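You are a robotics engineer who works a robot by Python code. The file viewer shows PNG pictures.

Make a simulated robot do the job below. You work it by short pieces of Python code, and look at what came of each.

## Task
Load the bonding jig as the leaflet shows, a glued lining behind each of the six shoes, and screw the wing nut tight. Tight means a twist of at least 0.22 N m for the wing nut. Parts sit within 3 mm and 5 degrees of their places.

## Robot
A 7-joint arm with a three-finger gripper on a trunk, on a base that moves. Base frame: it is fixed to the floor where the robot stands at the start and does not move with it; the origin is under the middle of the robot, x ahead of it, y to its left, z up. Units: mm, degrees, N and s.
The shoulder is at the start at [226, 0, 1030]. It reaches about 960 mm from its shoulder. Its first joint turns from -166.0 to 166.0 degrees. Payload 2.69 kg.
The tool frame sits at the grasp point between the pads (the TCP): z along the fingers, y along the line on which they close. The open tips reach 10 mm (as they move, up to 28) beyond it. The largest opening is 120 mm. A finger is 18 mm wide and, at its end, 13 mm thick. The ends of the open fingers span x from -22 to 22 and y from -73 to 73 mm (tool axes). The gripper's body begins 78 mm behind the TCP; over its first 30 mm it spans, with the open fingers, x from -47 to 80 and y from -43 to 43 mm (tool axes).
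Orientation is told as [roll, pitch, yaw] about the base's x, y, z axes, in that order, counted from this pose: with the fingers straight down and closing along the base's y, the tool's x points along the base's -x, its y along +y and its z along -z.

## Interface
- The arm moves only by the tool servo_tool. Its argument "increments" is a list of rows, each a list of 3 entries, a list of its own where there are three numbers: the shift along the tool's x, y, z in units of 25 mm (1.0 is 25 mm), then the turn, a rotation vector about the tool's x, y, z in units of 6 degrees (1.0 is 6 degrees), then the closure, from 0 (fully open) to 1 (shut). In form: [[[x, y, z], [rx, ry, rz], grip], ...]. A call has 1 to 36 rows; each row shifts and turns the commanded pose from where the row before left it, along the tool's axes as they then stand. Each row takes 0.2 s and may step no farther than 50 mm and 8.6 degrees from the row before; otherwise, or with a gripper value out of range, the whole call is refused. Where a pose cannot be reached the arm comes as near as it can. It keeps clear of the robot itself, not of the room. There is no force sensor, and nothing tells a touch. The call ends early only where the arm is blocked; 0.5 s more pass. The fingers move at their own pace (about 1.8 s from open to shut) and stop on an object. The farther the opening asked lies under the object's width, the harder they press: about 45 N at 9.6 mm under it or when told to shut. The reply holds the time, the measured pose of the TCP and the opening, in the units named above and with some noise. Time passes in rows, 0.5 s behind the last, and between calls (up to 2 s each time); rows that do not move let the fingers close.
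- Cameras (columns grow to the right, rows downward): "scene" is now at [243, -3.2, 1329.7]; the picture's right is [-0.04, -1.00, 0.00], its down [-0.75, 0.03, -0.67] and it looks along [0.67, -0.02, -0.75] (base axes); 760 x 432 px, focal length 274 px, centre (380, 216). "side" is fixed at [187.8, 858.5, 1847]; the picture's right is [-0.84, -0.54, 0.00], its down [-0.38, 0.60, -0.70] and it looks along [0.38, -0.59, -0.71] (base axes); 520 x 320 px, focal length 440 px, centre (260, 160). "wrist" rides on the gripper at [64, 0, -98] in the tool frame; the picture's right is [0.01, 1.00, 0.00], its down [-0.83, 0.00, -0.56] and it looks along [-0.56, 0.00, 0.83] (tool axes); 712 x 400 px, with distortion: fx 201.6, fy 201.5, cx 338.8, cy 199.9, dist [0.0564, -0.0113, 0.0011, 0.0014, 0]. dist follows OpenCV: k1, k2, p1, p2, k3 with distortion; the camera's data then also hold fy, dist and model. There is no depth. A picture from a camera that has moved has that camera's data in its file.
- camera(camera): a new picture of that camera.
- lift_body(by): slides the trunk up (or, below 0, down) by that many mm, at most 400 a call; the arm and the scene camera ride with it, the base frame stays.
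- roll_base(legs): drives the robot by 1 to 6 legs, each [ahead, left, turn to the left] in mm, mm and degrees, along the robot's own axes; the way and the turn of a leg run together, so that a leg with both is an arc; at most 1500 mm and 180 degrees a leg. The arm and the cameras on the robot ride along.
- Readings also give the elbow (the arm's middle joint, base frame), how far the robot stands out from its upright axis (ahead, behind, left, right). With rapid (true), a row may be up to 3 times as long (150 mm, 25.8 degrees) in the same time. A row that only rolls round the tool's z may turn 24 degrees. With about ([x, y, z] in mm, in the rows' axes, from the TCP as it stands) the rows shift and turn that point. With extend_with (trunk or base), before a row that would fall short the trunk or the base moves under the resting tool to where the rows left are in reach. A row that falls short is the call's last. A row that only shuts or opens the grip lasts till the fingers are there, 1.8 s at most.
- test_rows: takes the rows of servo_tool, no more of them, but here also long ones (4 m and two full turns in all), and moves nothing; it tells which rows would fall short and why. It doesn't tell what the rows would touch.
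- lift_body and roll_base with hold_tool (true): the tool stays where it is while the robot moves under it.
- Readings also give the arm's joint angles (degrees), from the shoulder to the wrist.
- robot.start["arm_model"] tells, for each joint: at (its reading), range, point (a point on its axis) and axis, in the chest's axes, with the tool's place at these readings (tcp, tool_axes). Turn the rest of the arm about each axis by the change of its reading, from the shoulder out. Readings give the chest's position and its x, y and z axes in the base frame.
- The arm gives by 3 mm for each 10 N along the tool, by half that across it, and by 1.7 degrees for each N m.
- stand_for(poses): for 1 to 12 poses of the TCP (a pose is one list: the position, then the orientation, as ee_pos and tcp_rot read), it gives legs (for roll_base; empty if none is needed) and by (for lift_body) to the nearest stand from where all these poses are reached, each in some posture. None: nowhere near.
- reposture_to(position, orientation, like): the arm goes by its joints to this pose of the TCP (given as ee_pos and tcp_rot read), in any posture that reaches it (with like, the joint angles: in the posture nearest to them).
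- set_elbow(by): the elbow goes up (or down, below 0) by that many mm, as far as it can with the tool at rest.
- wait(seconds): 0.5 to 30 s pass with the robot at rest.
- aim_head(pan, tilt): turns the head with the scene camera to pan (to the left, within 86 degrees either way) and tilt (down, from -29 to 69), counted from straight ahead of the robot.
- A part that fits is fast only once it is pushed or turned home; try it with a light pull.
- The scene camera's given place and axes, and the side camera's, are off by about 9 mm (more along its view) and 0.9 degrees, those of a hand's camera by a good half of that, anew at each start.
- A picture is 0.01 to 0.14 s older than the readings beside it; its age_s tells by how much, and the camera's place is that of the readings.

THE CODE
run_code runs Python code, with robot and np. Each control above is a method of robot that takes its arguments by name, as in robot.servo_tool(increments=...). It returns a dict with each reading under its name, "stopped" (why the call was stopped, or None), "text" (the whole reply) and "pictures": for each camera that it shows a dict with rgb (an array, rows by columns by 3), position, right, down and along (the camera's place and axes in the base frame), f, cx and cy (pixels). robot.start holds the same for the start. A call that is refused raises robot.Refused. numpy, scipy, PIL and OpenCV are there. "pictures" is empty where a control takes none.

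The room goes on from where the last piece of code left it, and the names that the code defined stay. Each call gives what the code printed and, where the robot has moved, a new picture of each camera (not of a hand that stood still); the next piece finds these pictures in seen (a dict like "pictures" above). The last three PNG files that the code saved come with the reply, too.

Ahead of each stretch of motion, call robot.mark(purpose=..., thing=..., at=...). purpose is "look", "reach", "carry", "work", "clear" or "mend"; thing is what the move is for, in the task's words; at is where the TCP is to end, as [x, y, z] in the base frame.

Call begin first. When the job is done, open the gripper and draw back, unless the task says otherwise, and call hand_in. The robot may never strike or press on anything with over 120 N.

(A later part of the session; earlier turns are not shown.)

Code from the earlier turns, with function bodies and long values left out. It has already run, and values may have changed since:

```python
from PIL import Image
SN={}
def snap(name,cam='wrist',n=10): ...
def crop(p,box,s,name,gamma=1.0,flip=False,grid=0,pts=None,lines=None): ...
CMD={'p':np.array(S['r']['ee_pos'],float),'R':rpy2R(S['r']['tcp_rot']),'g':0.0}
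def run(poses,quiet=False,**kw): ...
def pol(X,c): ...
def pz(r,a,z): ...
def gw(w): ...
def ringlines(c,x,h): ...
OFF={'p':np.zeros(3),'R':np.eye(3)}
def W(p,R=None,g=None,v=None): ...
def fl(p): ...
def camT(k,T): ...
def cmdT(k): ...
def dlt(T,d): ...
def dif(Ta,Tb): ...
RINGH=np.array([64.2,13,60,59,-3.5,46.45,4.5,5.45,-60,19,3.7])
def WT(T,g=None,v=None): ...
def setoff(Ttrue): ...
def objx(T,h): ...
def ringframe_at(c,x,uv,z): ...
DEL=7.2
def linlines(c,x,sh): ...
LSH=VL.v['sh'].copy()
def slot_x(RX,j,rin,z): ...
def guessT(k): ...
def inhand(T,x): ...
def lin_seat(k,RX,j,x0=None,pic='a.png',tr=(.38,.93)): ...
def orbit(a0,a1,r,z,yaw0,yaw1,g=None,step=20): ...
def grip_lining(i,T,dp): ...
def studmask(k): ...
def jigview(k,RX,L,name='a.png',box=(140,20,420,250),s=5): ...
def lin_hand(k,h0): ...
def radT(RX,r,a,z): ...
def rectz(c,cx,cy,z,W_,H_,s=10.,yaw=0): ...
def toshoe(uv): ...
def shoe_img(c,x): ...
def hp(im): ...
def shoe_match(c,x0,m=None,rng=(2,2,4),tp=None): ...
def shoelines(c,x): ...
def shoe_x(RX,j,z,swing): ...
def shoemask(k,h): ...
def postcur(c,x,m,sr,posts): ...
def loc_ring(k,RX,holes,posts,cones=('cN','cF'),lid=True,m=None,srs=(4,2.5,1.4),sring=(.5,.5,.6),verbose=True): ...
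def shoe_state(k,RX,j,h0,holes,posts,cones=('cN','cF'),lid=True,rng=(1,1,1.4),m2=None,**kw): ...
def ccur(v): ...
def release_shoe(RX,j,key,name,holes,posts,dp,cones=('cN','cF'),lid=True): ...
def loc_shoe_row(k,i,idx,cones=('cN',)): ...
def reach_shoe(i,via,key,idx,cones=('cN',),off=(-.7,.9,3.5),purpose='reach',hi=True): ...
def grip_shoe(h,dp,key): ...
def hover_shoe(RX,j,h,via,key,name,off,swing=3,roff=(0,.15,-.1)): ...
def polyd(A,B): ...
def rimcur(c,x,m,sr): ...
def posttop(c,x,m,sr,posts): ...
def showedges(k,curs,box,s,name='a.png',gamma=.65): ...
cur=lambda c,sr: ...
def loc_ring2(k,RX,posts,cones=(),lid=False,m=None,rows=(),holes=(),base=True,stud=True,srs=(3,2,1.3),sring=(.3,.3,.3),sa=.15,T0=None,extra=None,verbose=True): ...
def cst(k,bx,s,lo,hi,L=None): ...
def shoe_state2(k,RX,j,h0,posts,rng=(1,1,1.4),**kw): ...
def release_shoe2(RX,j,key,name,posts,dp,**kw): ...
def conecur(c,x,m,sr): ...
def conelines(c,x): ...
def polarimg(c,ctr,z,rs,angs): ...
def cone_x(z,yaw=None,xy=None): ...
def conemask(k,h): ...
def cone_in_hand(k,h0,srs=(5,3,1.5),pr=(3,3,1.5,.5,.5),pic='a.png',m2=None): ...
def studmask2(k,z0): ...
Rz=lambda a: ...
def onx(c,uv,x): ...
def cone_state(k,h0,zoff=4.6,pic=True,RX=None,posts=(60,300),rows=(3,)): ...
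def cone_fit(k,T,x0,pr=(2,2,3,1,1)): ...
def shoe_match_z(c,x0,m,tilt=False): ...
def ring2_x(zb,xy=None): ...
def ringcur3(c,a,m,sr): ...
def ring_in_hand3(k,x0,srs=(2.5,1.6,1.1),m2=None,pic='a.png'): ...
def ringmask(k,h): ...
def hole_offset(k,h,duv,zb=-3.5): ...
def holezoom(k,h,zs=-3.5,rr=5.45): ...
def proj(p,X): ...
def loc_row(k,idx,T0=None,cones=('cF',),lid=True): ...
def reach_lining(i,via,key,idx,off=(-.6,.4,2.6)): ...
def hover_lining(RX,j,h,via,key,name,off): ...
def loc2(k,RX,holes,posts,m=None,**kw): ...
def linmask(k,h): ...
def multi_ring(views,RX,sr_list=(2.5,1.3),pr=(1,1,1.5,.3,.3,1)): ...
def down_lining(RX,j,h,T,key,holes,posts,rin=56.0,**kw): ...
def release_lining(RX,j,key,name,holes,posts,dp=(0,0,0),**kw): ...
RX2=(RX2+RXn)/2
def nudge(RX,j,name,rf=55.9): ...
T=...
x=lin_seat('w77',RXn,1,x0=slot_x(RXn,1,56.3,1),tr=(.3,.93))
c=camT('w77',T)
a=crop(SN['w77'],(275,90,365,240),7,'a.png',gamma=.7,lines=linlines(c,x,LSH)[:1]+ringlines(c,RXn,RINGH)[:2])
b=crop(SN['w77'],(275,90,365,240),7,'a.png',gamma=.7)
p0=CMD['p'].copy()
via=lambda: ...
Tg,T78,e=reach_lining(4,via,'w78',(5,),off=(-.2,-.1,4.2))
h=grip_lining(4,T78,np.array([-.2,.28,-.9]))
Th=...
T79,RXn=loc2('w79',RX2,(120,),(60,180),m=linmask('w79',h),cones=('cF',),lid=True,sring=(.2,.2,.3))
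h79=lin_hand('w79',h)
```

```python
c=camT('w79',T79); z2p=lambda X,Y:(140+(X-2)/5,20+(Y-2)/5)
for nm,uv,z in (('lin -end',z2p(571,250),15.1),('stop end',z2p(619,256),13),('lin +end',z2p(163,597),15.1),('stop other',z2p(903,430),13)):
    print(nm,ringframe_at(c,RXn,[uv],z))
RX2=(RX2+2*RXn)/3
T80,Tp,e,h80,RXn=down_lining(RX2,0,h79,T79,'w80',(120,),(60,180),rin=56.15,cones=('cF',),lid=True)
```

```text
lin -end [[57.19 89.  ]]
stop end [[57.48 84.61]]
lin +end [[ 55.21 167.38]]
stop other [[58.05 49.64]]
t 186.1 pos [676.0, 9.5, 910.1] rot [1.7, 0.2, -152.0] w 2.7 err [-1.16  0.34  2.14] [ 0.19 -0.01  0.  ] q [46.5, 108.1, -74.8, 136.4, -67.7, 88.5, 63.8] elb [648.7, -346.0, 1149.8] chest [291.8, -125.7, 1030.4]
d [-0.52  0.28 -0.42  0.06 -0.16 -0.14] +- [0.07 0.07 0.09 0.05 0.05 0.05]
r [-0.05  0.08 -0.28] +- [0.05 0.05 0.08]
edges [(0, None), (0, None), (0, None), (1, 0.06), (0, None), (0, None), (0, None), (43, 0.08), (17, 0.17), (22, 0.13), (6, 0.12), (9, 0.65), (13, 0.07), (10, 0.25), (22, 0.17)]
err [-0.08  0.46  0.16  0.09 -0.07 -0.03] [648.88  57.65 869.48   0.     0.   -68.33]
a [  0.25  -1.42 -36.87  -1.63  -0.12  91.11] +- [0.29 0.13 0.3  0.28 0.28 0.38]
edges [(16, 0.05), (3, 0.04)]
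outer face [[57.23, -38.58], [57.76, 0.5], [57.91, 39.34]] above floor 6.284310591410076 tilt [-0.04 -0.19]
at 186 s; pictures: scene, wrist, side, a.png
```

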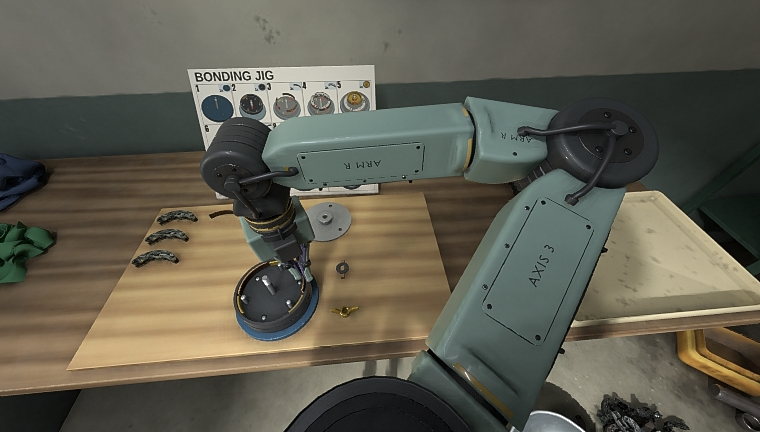

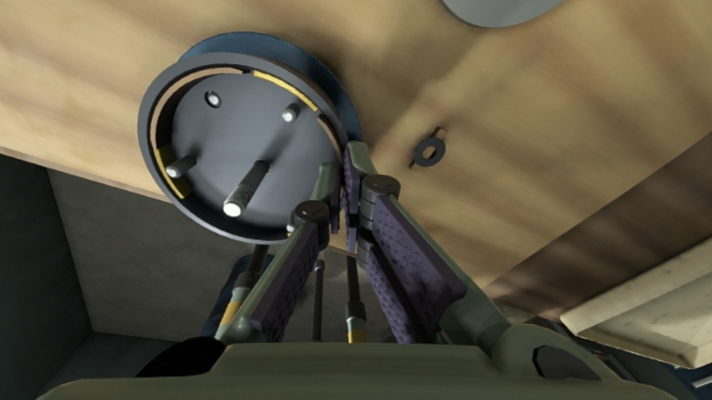

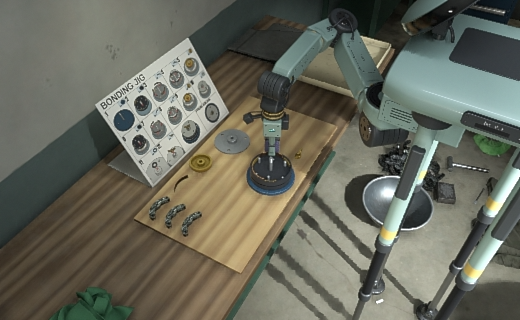

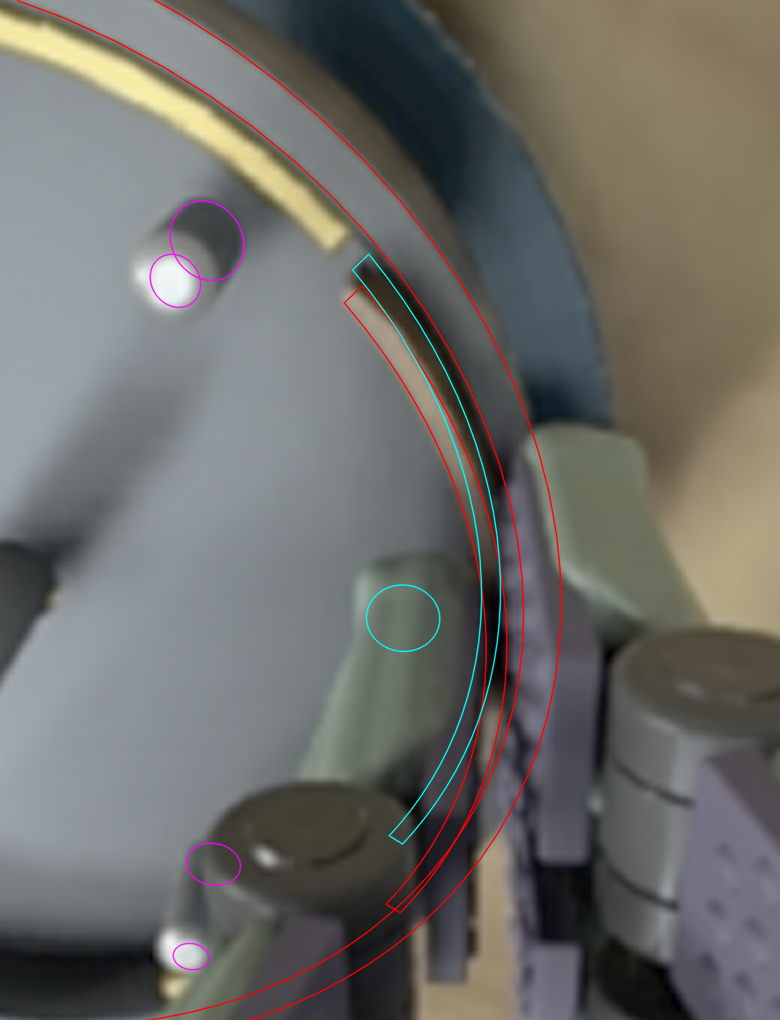

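```python
RX2=RXn.copy()
T81,lx5,RXn=release_lining(RX2,0,'w81','lining 5',(120,),(60,180),dp=(-.1,-.75,-.1),cones=('cF',),lid=True)
```

```text
t 187.3 pos [677.0, 7.3, 911.7] rot [1.6, 0.3, -152.1] w 13.0 err [-0.06 -1.11  2.64] [ 0.33 -0.05 -0.1 ] q [46.8, 108.0, -74.6, 136.4, -67.6, 88.6, 63.6] elb [649.5, -348.5, 1149.2] chest [291.7, -125.8, 1030.4]
d [-0.66  0.26 -1.31  0.05 -0.12 -0.05] +- [0.07 0.07 0.1  0.05 0.05 0.05]
r [ 0.03 -0.17 -0.21] +- [0.06 0.06 0.08]
edges [(0, None), (0, None), (0, None), (1, 0.04), (0, None), (0, None), (0, None), (50, 0.08), (27, 0.17), (23, 0.13), (6, 0.52), (9, 0.77), (14, 0.06), (10, 0.3), (22, 0.24)]
a [675.48  10.14 -61.74] +- [1.1 0.6 1.3]
edges [(14, 0.06), (17, 0.12)]
outer face radius, angle (ends, middle) [[55.95534604403776, -39.41719916222115], [56.481402492834114, 0.5925369216759009], [57.205691921211006, 40.140709093576504]]
at 187 s; pictures: scene, wrist, side, a.png
```

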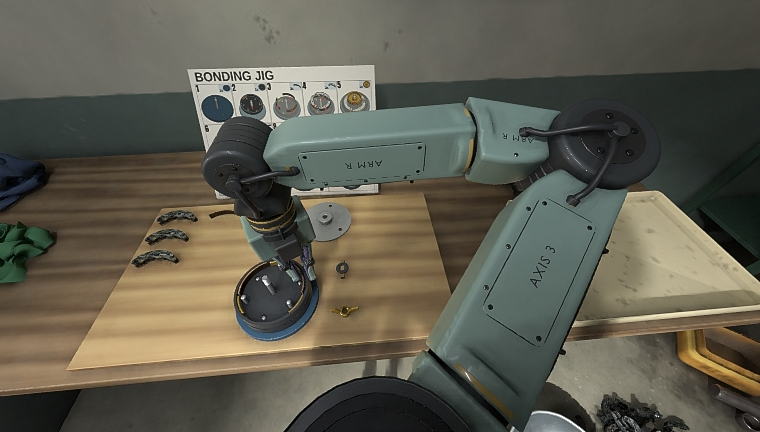

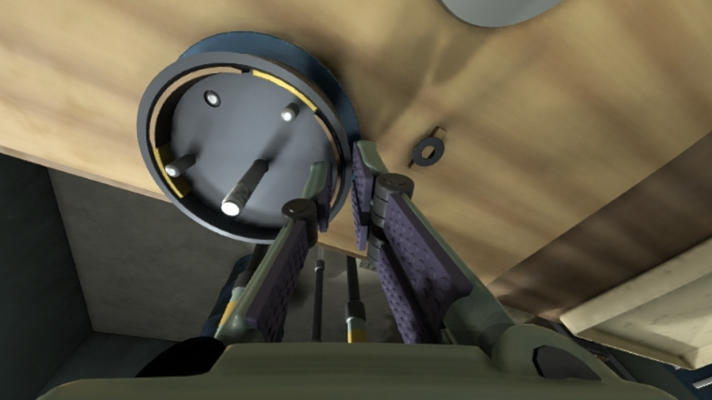

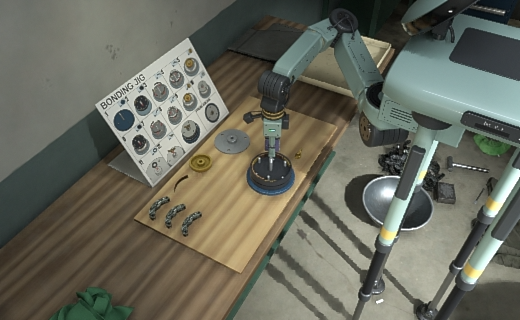

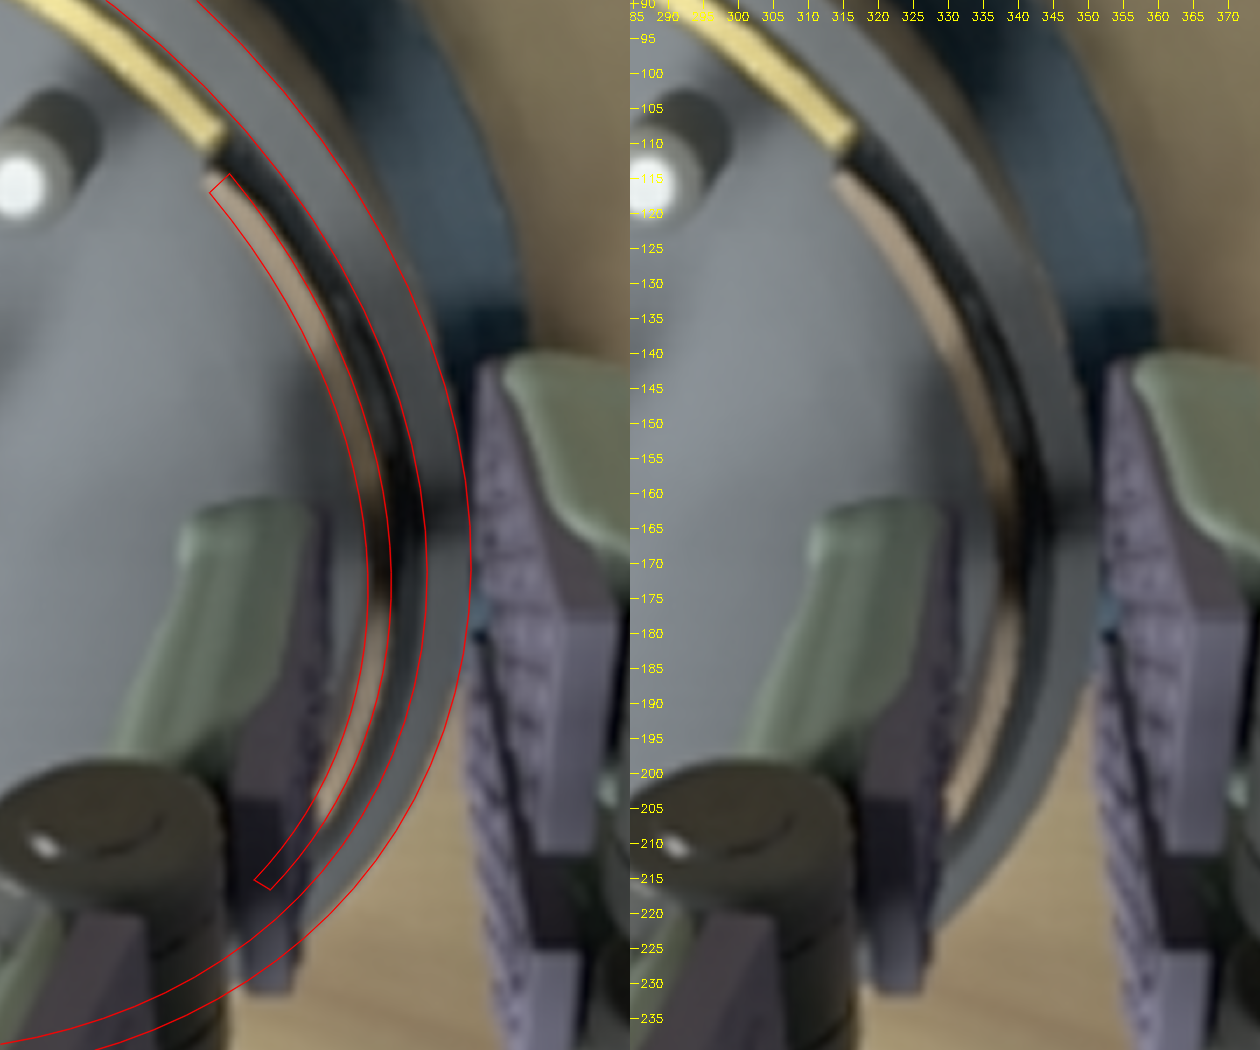

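```python
def nudge(RX,j,name,rf=56.2,da=0):
    a=RX[5]+DEL+120*j+da; z0=(CMD['p']+OFF['p'])[2]-RX[2]; g=gw(16)
    robot.mark(purpose='mend',thing=name,at=fl(radT(RX,rf+8,a,33)[:3,3]))
    return [WT(radT(RX,r,a,z),g) for r,z in ((58.8,z0),(59.5,z0-3),(59.6,37),(59.8,33.6),(61.3,33.2),(rf+6.8,33.2),(rf+8,33.2),(rf+8,33.2),(rf+8,33.2),(rf+6,34))]
RX2=(RX2+RXn)/2
run(nudge(RX2,0,'lining 5'))
def lin_check(k,RX,j,holes,posts,**kw):
    snap(k,n=12); T,RXn=loc2(k,RX,holes,posts,m=linmask(k,inhand(guessT(k),slot_x(RX,j,56.3,1))),sring=(.3,.3,.2),**kw); print(RXn,pol(T[:3,3],RXn),T[2,3]-RX[2])
    x=lin_seat(k,RXn,j,x0=slot_x(RXn,j,56.,1),tr=(0,.93)); c=camT(k,T); setoff(T)
    a=crop(SN[k],(270,90,360,240),7,'a.png',gamma=.7,lines=linlines(c,x,LSH)[:1]+ringlines(c,RXn,RINGH)[:2]); b=crop(SN[k],(270,90,360,240),7,'a.png',gamma=.7); Image.fromarray(np.hstack([a,b])).save('a.png'); return T,x,RXn
T82,lx5,RXn=lin_check('w82',RX2,0,(120,),(60,180),cones=('cF',),lid=True)
```

```text
t 189.6 pos [678.9, 1.7, 901.0] rot [0.4, -0.2, -151.1] w 16.0 err [-0.43 -1.79  1.64] [-0.15 -0.12 -0.1 ] q [47.9, 105.4, -75.7, 136.7, -69.2, 88.6, 61.6] elb [647.3, -355.4, 1134.2] chest [292.2, -124.9, 1031.4]
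d [ 0.28 -0.   -1.07  0.1  -0.13  0.01] +- [0.13 0.09 0.1  0.05 0.04 0.12]
r [-0.01 -0.03 -0.03] +- [0.06 0.06 0.12]
edges [(0, None), (0, None), (0, None), (0, None), (0, None), (0, None), (0, None), (50, 0.07), (16, 0.1), (27, 0.16), (6, 0.42), (9, 0.91), (14, 0.06), (10, 0.25), (24, 0.44)]
[648.89  57.53 869.48   0.     0.   -68.46] [[ 63.14 -60.73]] 33.20838296699685
a [675.99   8.29 -61.29] +- [1.02 0.59 1.21]
edges [(11, 0.09), (15, 0.15)]
outer face radius, angle (ends, middle) [[58.002652779906626, -38.50453054463267], [58.40541487781662, 0.08646385413271673], [58.144627082655624, 38.629726904909745]]
at 190 s; pictures: scene, wrist, side, a.png
```

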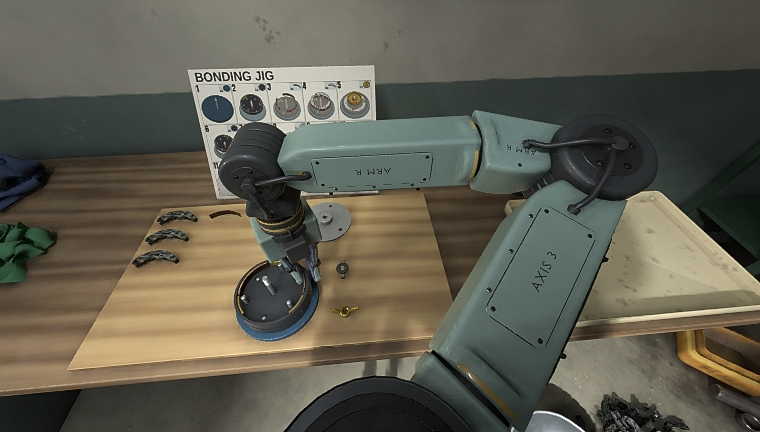

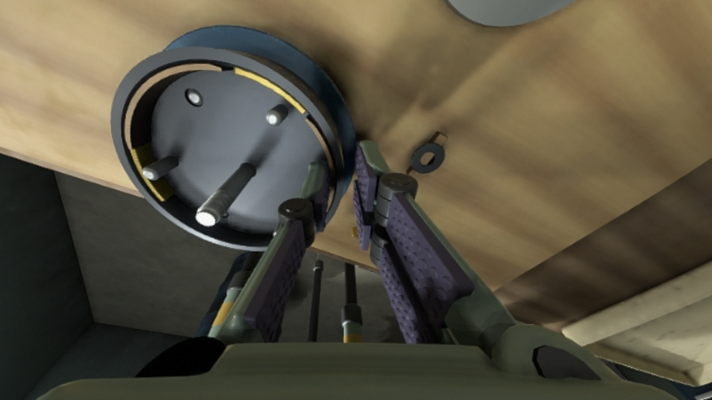

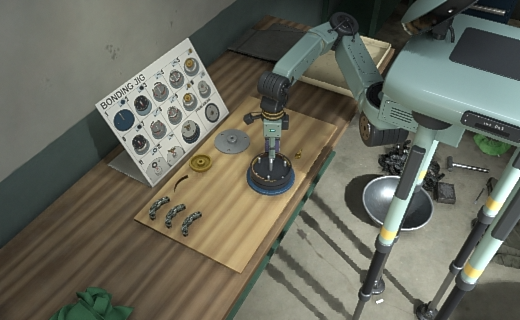

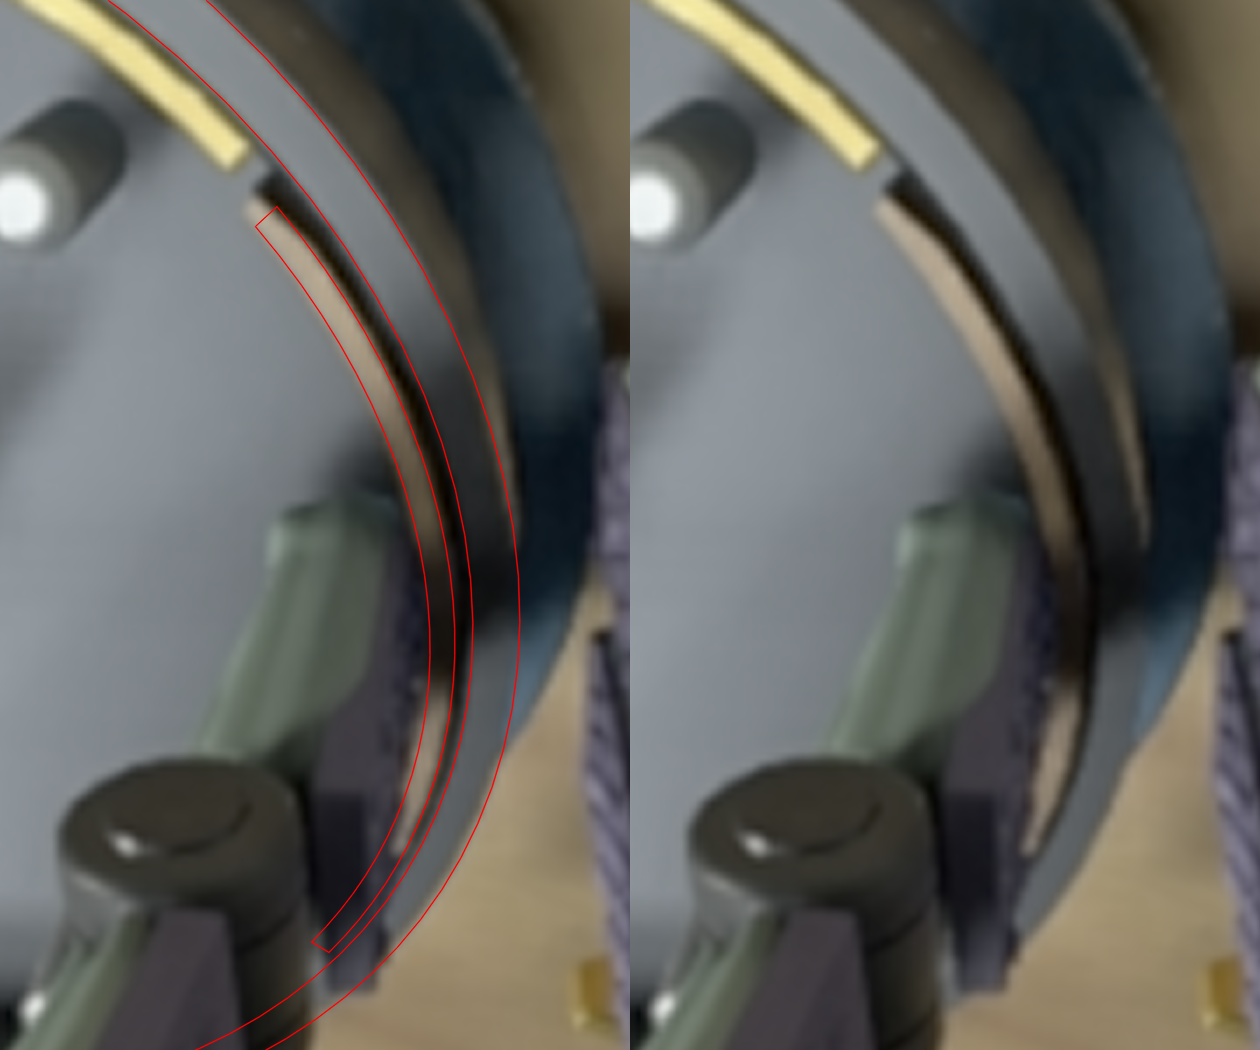

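```python
RX2=(RX2+RXn)/2; p0=CMD['p'].copy(); er=pz(1,-61,0)
via=lambda:[(p0-2.6*er+[0,0,1],None,gw(16),3),(p0-2.6*er+[0,0,30],None,gw(16),18),W([735,45,936],[0,0,-133],gw(15)),W([835,175,922],[0,0,-98],gw(15))]
Tg,T83,e=reach_lining(5,via,'w83',(),off=(0,-.4,4.4))
```

```text
t 193.3 pos [878.9, 226.1, 866.0] rot [0.2, -0.4, -87.4] w 16.0 err [ 0.91 -2.72  0.38] [-0.14  0.   -0.03] q [3.4, 97.7, -88.7, 78.0, -83.0, 93.1, -17.7] elb [749.9, -109.5, 1079.3] chest [292.2, -124.9, 1031.3]
d [ 0.06  0.51 -0.59 -0.04  0.04  0.  ] +- [0.23 0.64 0.49 0.11 0.12 0.12]
edges [(16, 0.05), (11, 0.08), (9, 0.15), (0, None), (0, None), (0, None), (0, None)]
err [ 0.51 -0.07 -0.95 -0.34 -0.01 -0.06] T-cmd [ 0.51 -0.47  3.45 -0.09  0.21 -0.06] guess [ 0.46 -0.98  4.04 -0.05  0.17 -0.06]
at 193 s; pictures: scene, wrist, side, a.png
```

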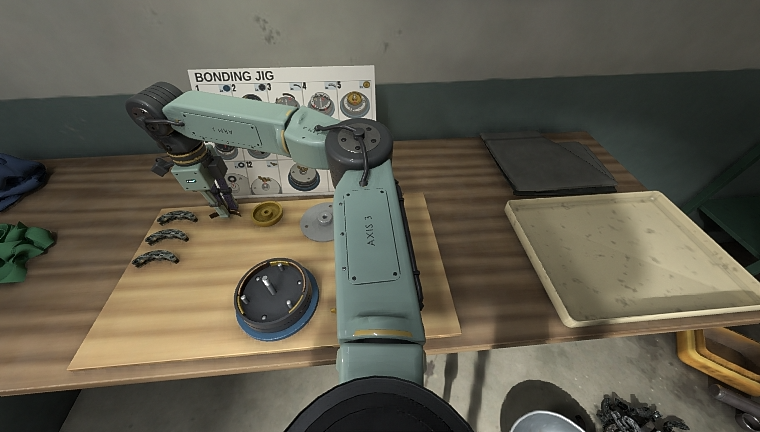

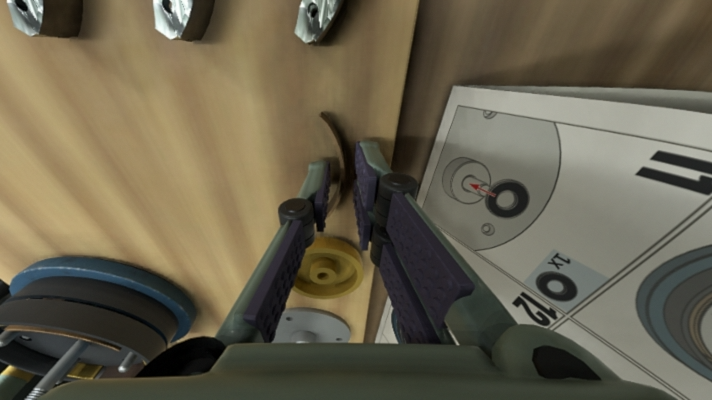

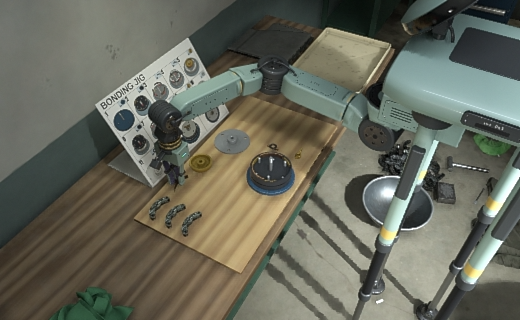

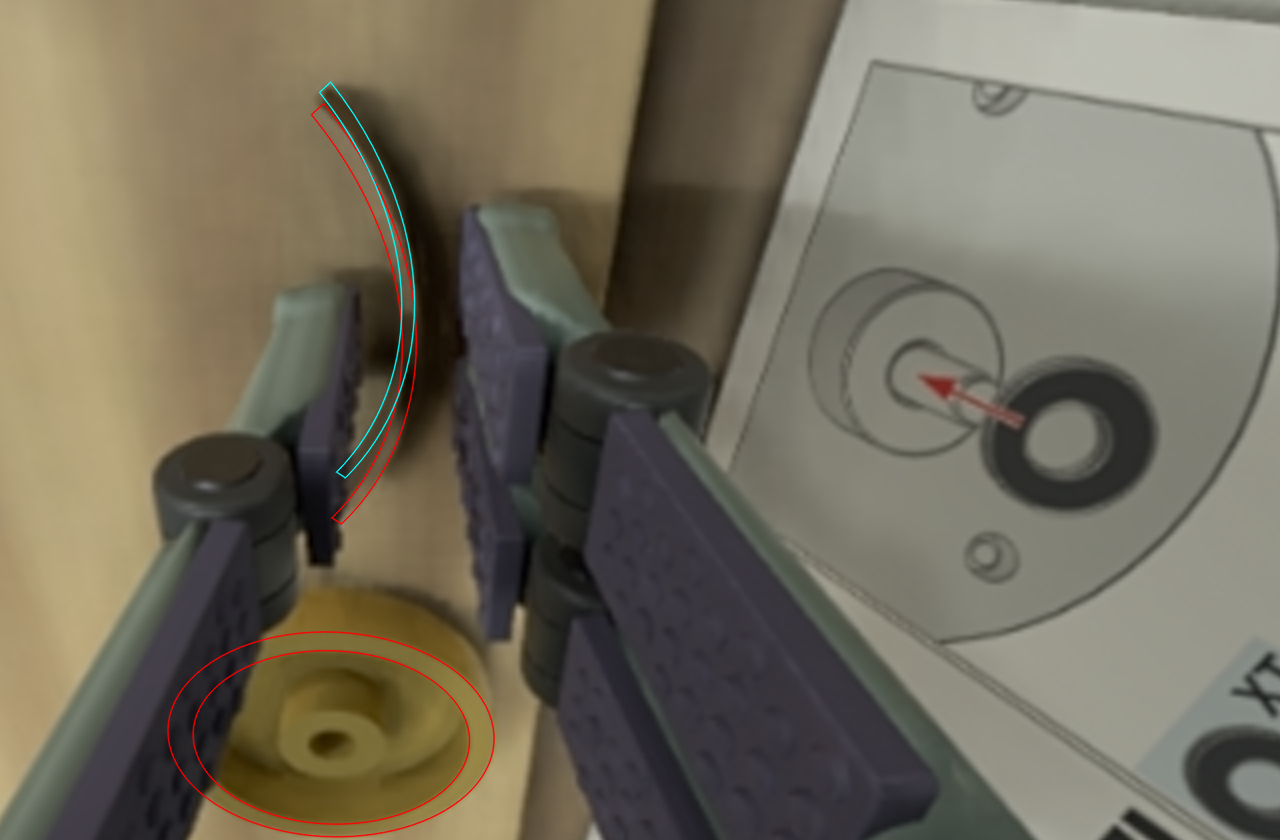

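```python
T83=dlt(T83,np.array([0,-.4,.45,0,0,0])); setoff(T83)
h=grip_lining(5,T83,np.array([-.5,.47,0.]))
Th=hover_lining(RX2,2,h,lambda:[W([840,215,915],[0,0,-68]),W([735,170,935],[0,0,-18])]+orbit(95,170,72,935,15,80)[:-1]+[W([589,66,935],[0,0,82])],'w84','lining 6',(-2.2,-1.0,3.8))
T84,RXn=loc2('w84',RX2,(0,),(300,60),m=linmask('w84',h),cones=('cF',),lid=True,sring=(.2,.2,.3)); h84=lin_hand('w84',h); print(dif(T84,Th),dif(T84,cmdT('w84')),RXn)
jigview('w84',RXn,lambda c:linlines(c,objx(T84,h84),LSH))
```

```text
t 194.9 pos [876.2, 226.8, 866.8] rot [0.2, -0.3, -87.4] w 2.8 err [-1.29 -2.49  1.18] [-0.04  0.01 -0.03] q [3.5, 97.7, -88.7, 78.2, -83.0, 93.1, -17.6] elb [749.5, -110.9, 1081.2] chest [292.2, -124.9, 1031.4]
in hand [  0.08  -1.2  -36.91   0.     0.    90.5 ]
[592.5   58.71 923.89] [ 0.    0.   88.25]
26 rows: every row is in reach
t 200.6 pos [594.4, 57.1, 923.7] rot [0.1, -0.1, 88.3] w 2.8 err [-0.3  -2.61  3.61] [ 0.1   0.2  -0.05] q [29.5, 94.6, -65.3, 142.0, -67.2, 101.0, -152.6] elb [720.2, -272.0, 1075.4] chest [291.7, -122.9, 1030.9]
d [ 1.28  0.22 -0.44  0.08 -0.09  0.08] +- [0.06 0.07 0.07 0.03 0.02 0.02]
r [ 0.53 -0.01  0.12] +- [0.05 0.05 0.08]
edges [(29, 0.11), (20, 0.07), (14, 0.08), (8, 0.06), (0, None), (10, 0.09), (0, None), (45, 0.06), (22, 0.12), (20, 0.09), (1, 0.05), (7, 0.68), (9, 0.12), (10, 0.09), (20, 0.34)]
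a [  0.08  -1.04 -36.88   0.5    0.19  90.87] +- [0.29 0.15 0.3  0.39 0.37 0.44]
edges [(11, 0.02), (12, 0.13)]
[ 1.74 -1.23  1.05  0.12  0.09  0.09] [-0.46 -2.23  4.85  0.12  0.19 -0.01] [649.42  57.53 869.48   0.     0.   -68.33]
at 201 s; pictures: scene, wrist, side, a.png
```

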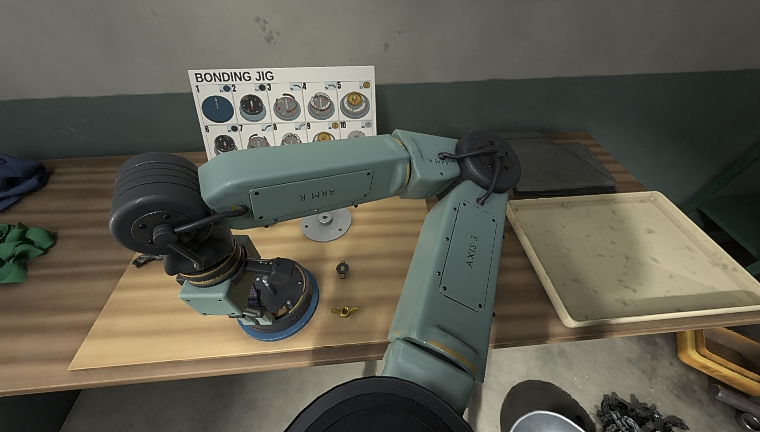

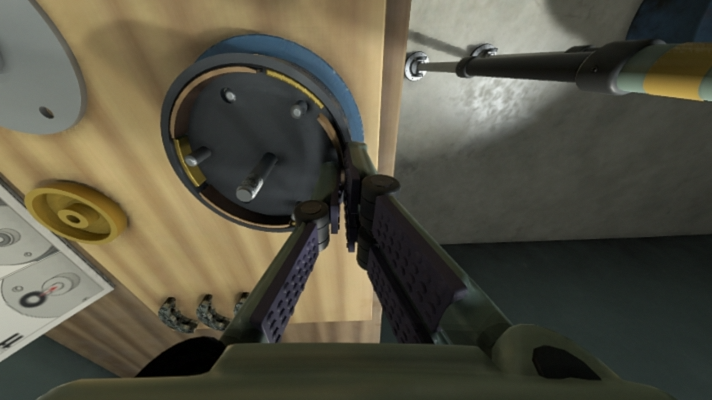

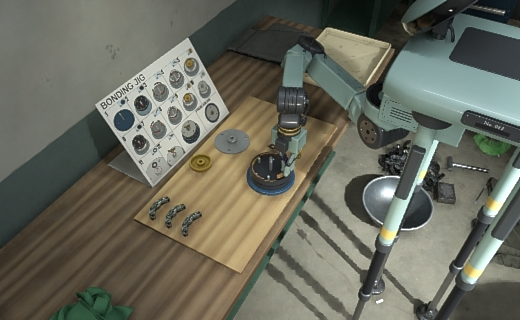

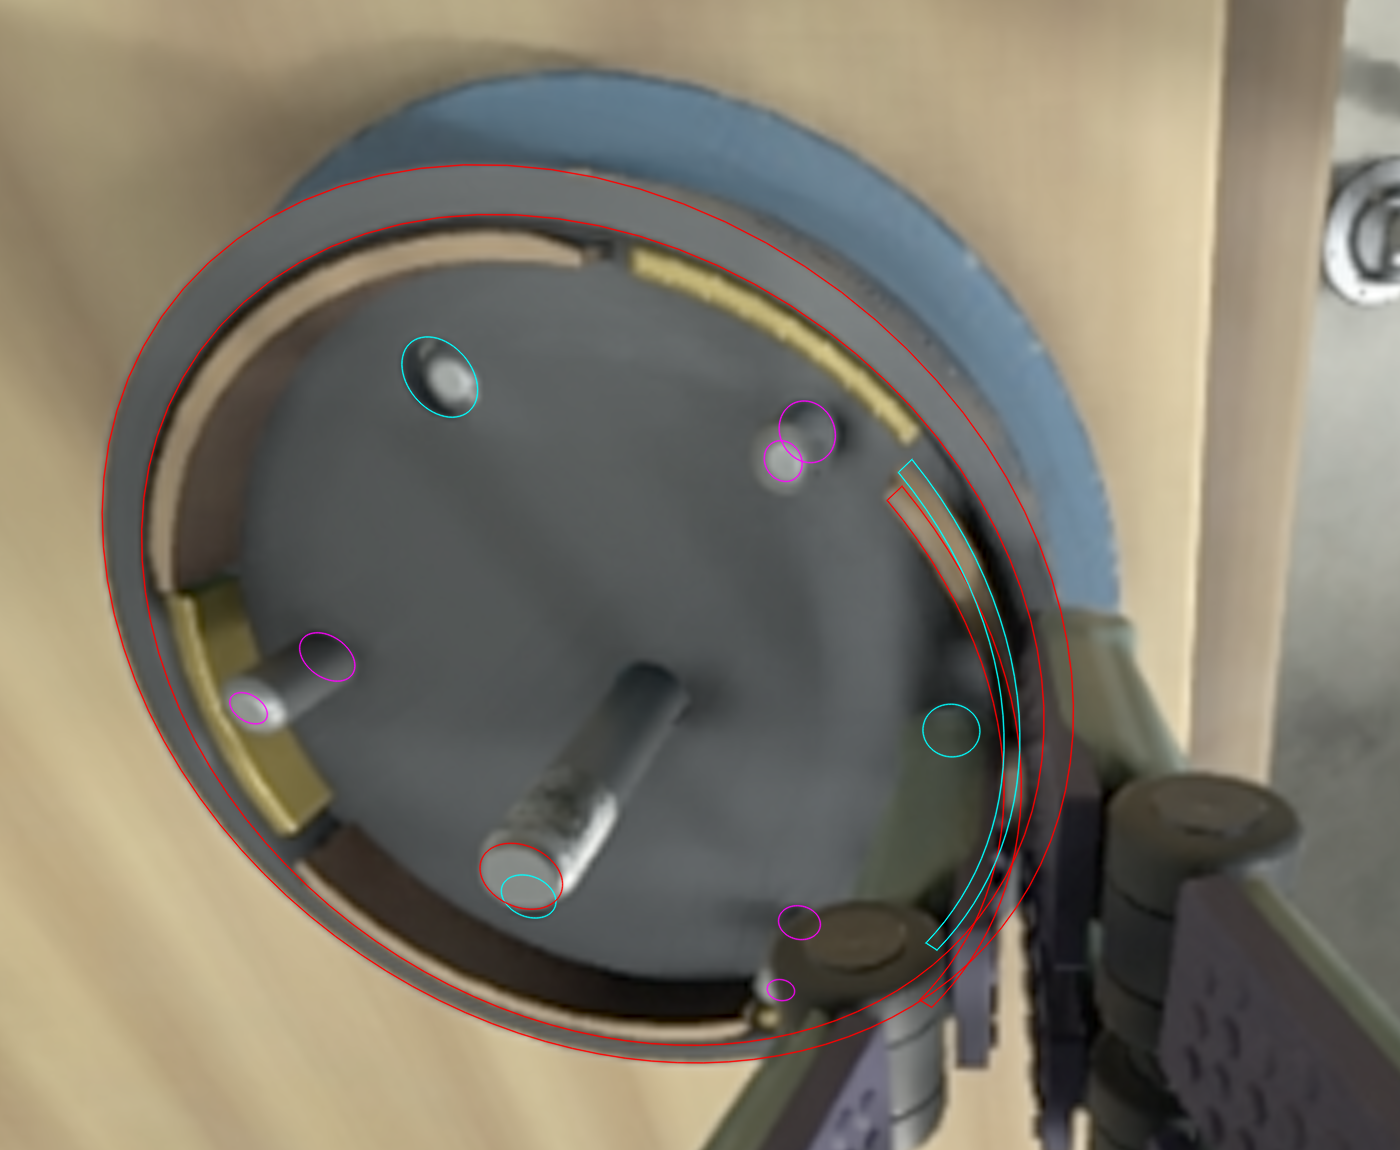

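```python
RX2=RXn.copy()
T85,Tp,e,h85,RXn=down_lining(RX2,2,h84,T84,'w85',(0,),(300,60),rin=56.0,cones=('cF',),lid=True)
```

```text
t 202.1 pos [592.5, 60.2, 908.8] rot [-0.3, 0.1, 87.9] w 2.8 err [-0.03 -0.52  1.18] [-0.16  0.4  -0.11] q [29.3, 94.2, -67.4, 143.3, -69.5, 100.0, -151.2] elb [719.9, -267.5, 1070.8] chest [291.8, -123.0, 1030.9]
d [ 0.04  0.13 -0.42  0.06 -0.18 -0.08] +- [0.06 0.06 0.07 0.03 0.02 0.02]
r [-0.25  0.07 -0.01] +- [0.06 0.04 0.07]
edges [(28, 0.08), (20, 0.06), (14, 0.11), (5, 0.08), (0, None), (10, 0.1), (0, None), (45, 0.07), (16, 0.11), (19, 0.08), (6, 0.58), (5, 0.78), (11, 0.12), (10, 0.3), (20, 0.33)]
err [-0.02  0.03 -0.63 -0.13  0.03 -0.17] [649.18  57.6  869.48   0.     0.   -68.34]
a [  0.11  -0.99 -36.91  -0.09   0.04  91.39] +- [0.3  0.14 0.3  0.35 0.34 0.42]
edges [(13, 0.08), (10, 0.04)]
outer face [[58.18, -38.52], [58.29, 0.05], [57.79, 38.76]] above floor 5.45646401579279 tilt [-0.01 -0.57]
at 202 s; pictures: scene, wrist, side, a.png
```

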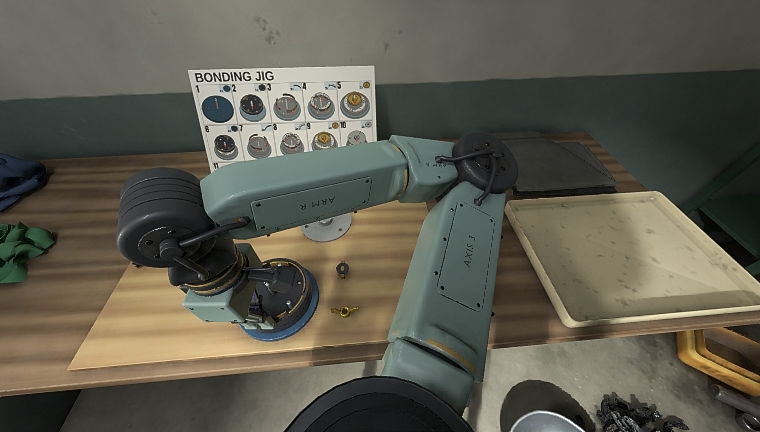

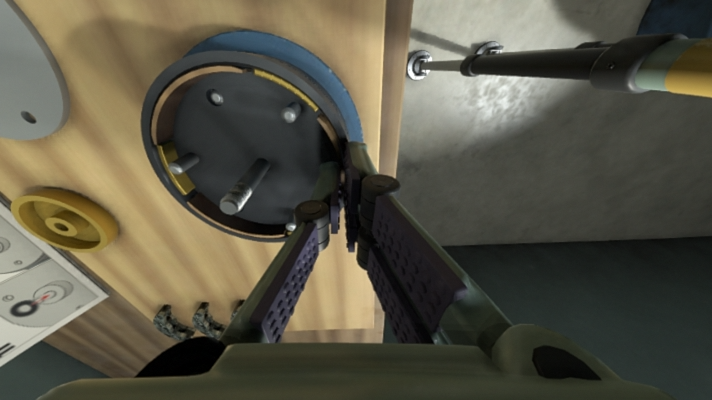

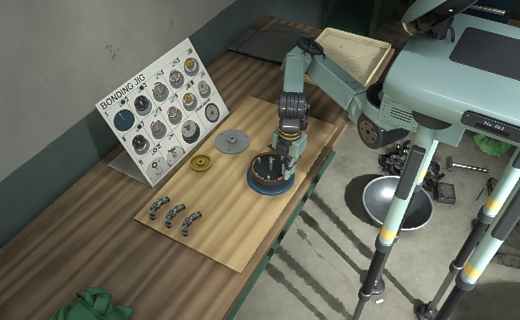

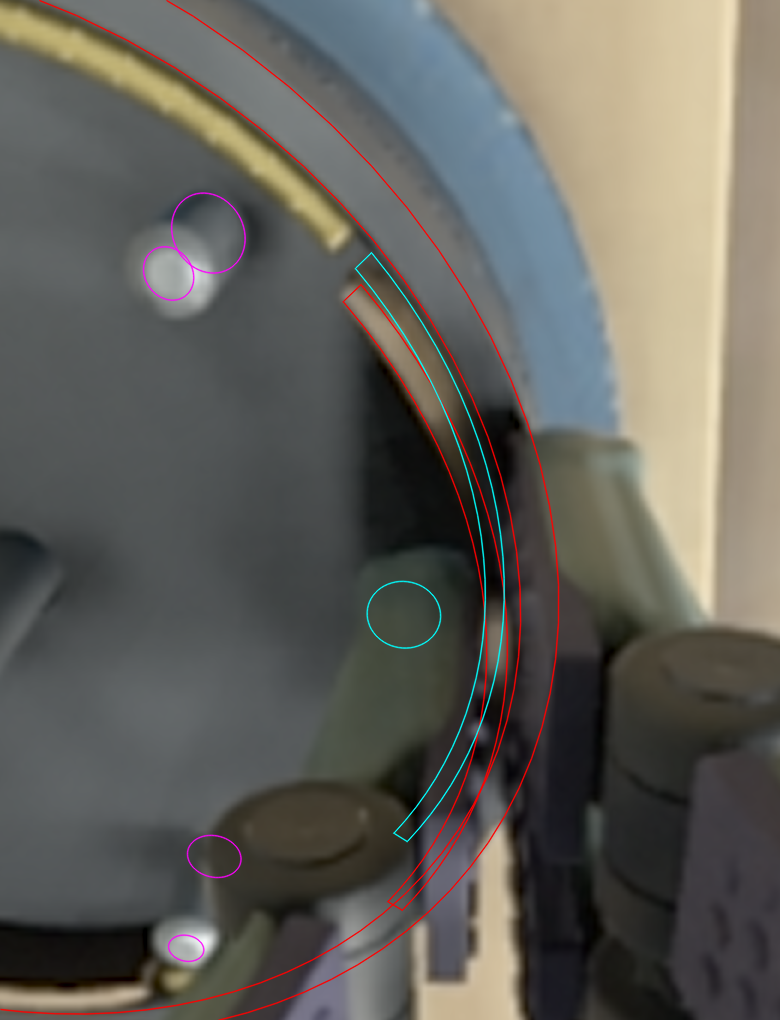

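```python
RX2=RXn.copy()
T86,lx6,RXn=release_lining(RX2,2,'w86','lining 6',(0,),(300,60),cones=('cF',),lid=True)
```

```text
t 203.0 pos [592.1, 59.9, 910.4] rot [-0.6, 0.0, 87.9] w 12.9 err [-0.43 -0.82  1.58] [-0.08  0.1  -0.11] q [29.2, 94.3, -67.2, 143.3, -69.4, 100.0, -151.1] elb [717.4, -270.5, 1070.2] chest [291.7, -123.0, 1030.9]
d [ 0.53  0.09 -0.4   0.08 -0.23 -0.05] +- [0.06 0.06 0.06 0.03 0.01 0.02]
r [ 0.02  0.05 -0.09] +- [0.06 0.05 0.08]
edges [(28, 0.1), (20, 0.04), (14, 0.13), (6, 0.09), (0, None), (10, 0.11), (0, None), (49, 0.06), (20, 0.12), (23, 0.1), (3, 0.23), (6, 0.94), (9, 0.04), (10, 0.19), (21, 0.43)]
a [593.97  59.06 179.24] +- [0.06 1.19 1.22]
edges [(20, 0.08), (17, 0.27)]
outer face radius, angle (ends, middle) [[57.75443414575719, -39.21610037506673], [57.44827366747359, -0.20422982342665819], [56.90098462860325, 39.108223184759595]]
at 203 s; pictures: scene, wrist, side, a.png
```

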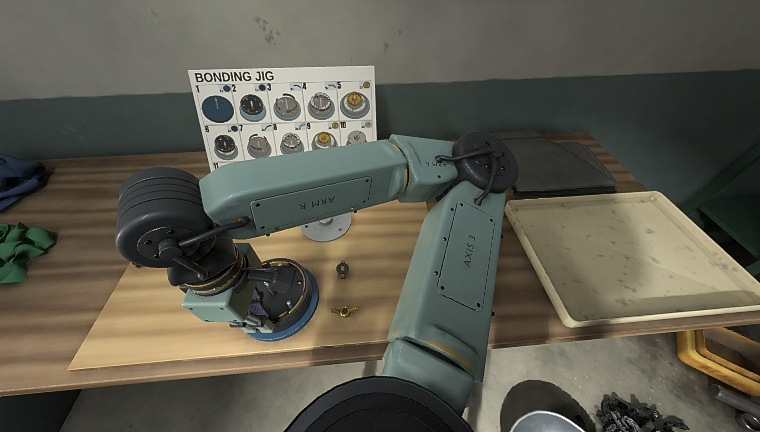

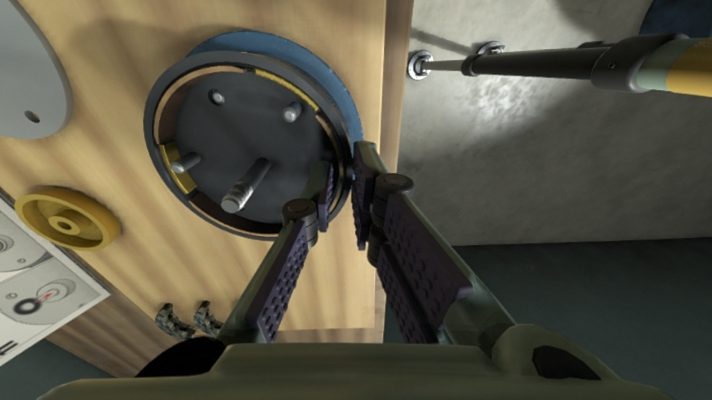

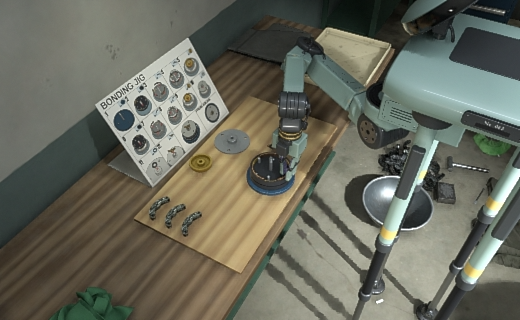

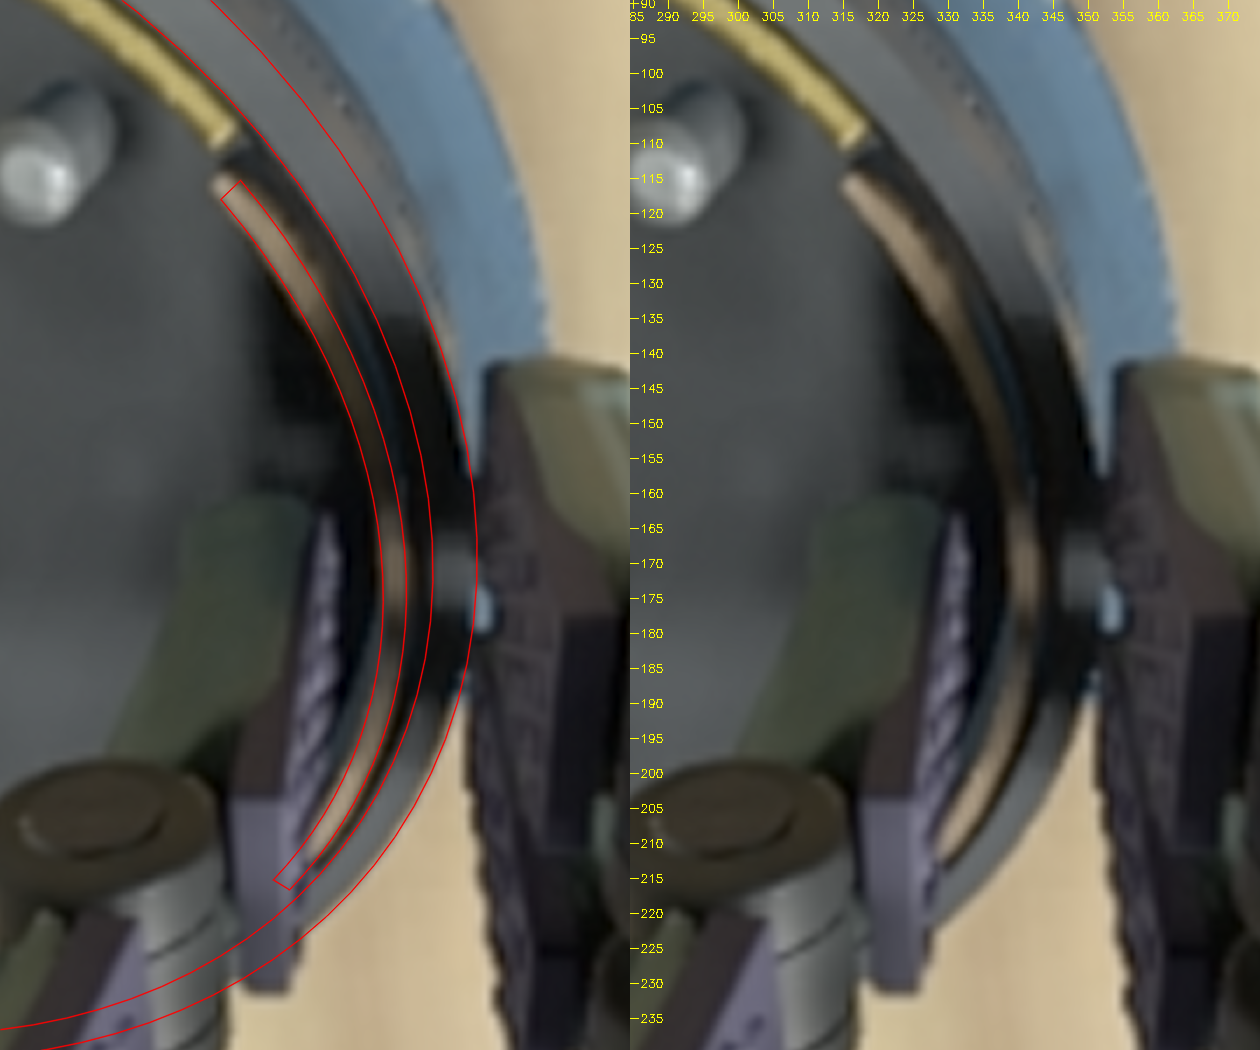

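```python
RX2=(RX2+RXn)/2
run(nudge(RX2,2,'lining 6',da=2))
T87,lx6,RXn=lin_check('w87',RX2,2,(0,),(300,60),cones=('cF',),lid=True)
```

```text
t 205.5 pos [587.4, 58.6, 900.3] rot [-0.1, 0.0, 90.8] w 15.9 err [-0.33 -0.19  1.  ] [ 0.01 -0.09 -0.24] q [29.2, 93.0, -68.4, 144.4, -70.5, 99.8, -153.3] elb [720.7, -271.8, 1061.8] chest [291.8, -122.9, 1030.9]
d [ 0.04  0.19 -0.07  0.09 -0.25  0.04] +- [0.07 0.06 0.06 0.04 0.02 0.02]
r [ 0.09 -0.02 -0.02] +- [0.07 0.05 0.07]
edges [(13, 0.13), (11, 0.09), (14, 0.07), (0, None), (0, None), (0, None), (0, None), (50, 0.05), (16, 0.16), (29, 0.09), (1, 1.36), (6, 1.04), (12, 0.06), (10, 0.3), (20, 0.44)]
[649.28  57.61 869.48   0.     0.   -68.4 ] [[  62.56 -179.57]] 34.131123902608806
a [592.89  59.05 178.75] +- [0.07 1.18 1.23]
edges [(12, 0.15), (20, 0.13)]
outer face radius, angle (ends, middle) [[58.3573305845024, -38.65102523040753], [58.60774051006381, -0.24983413525745846], [58.10653234582783, 38.23484883985657]]
at 205 s; pictures: scene, wrist, side, a.png
```

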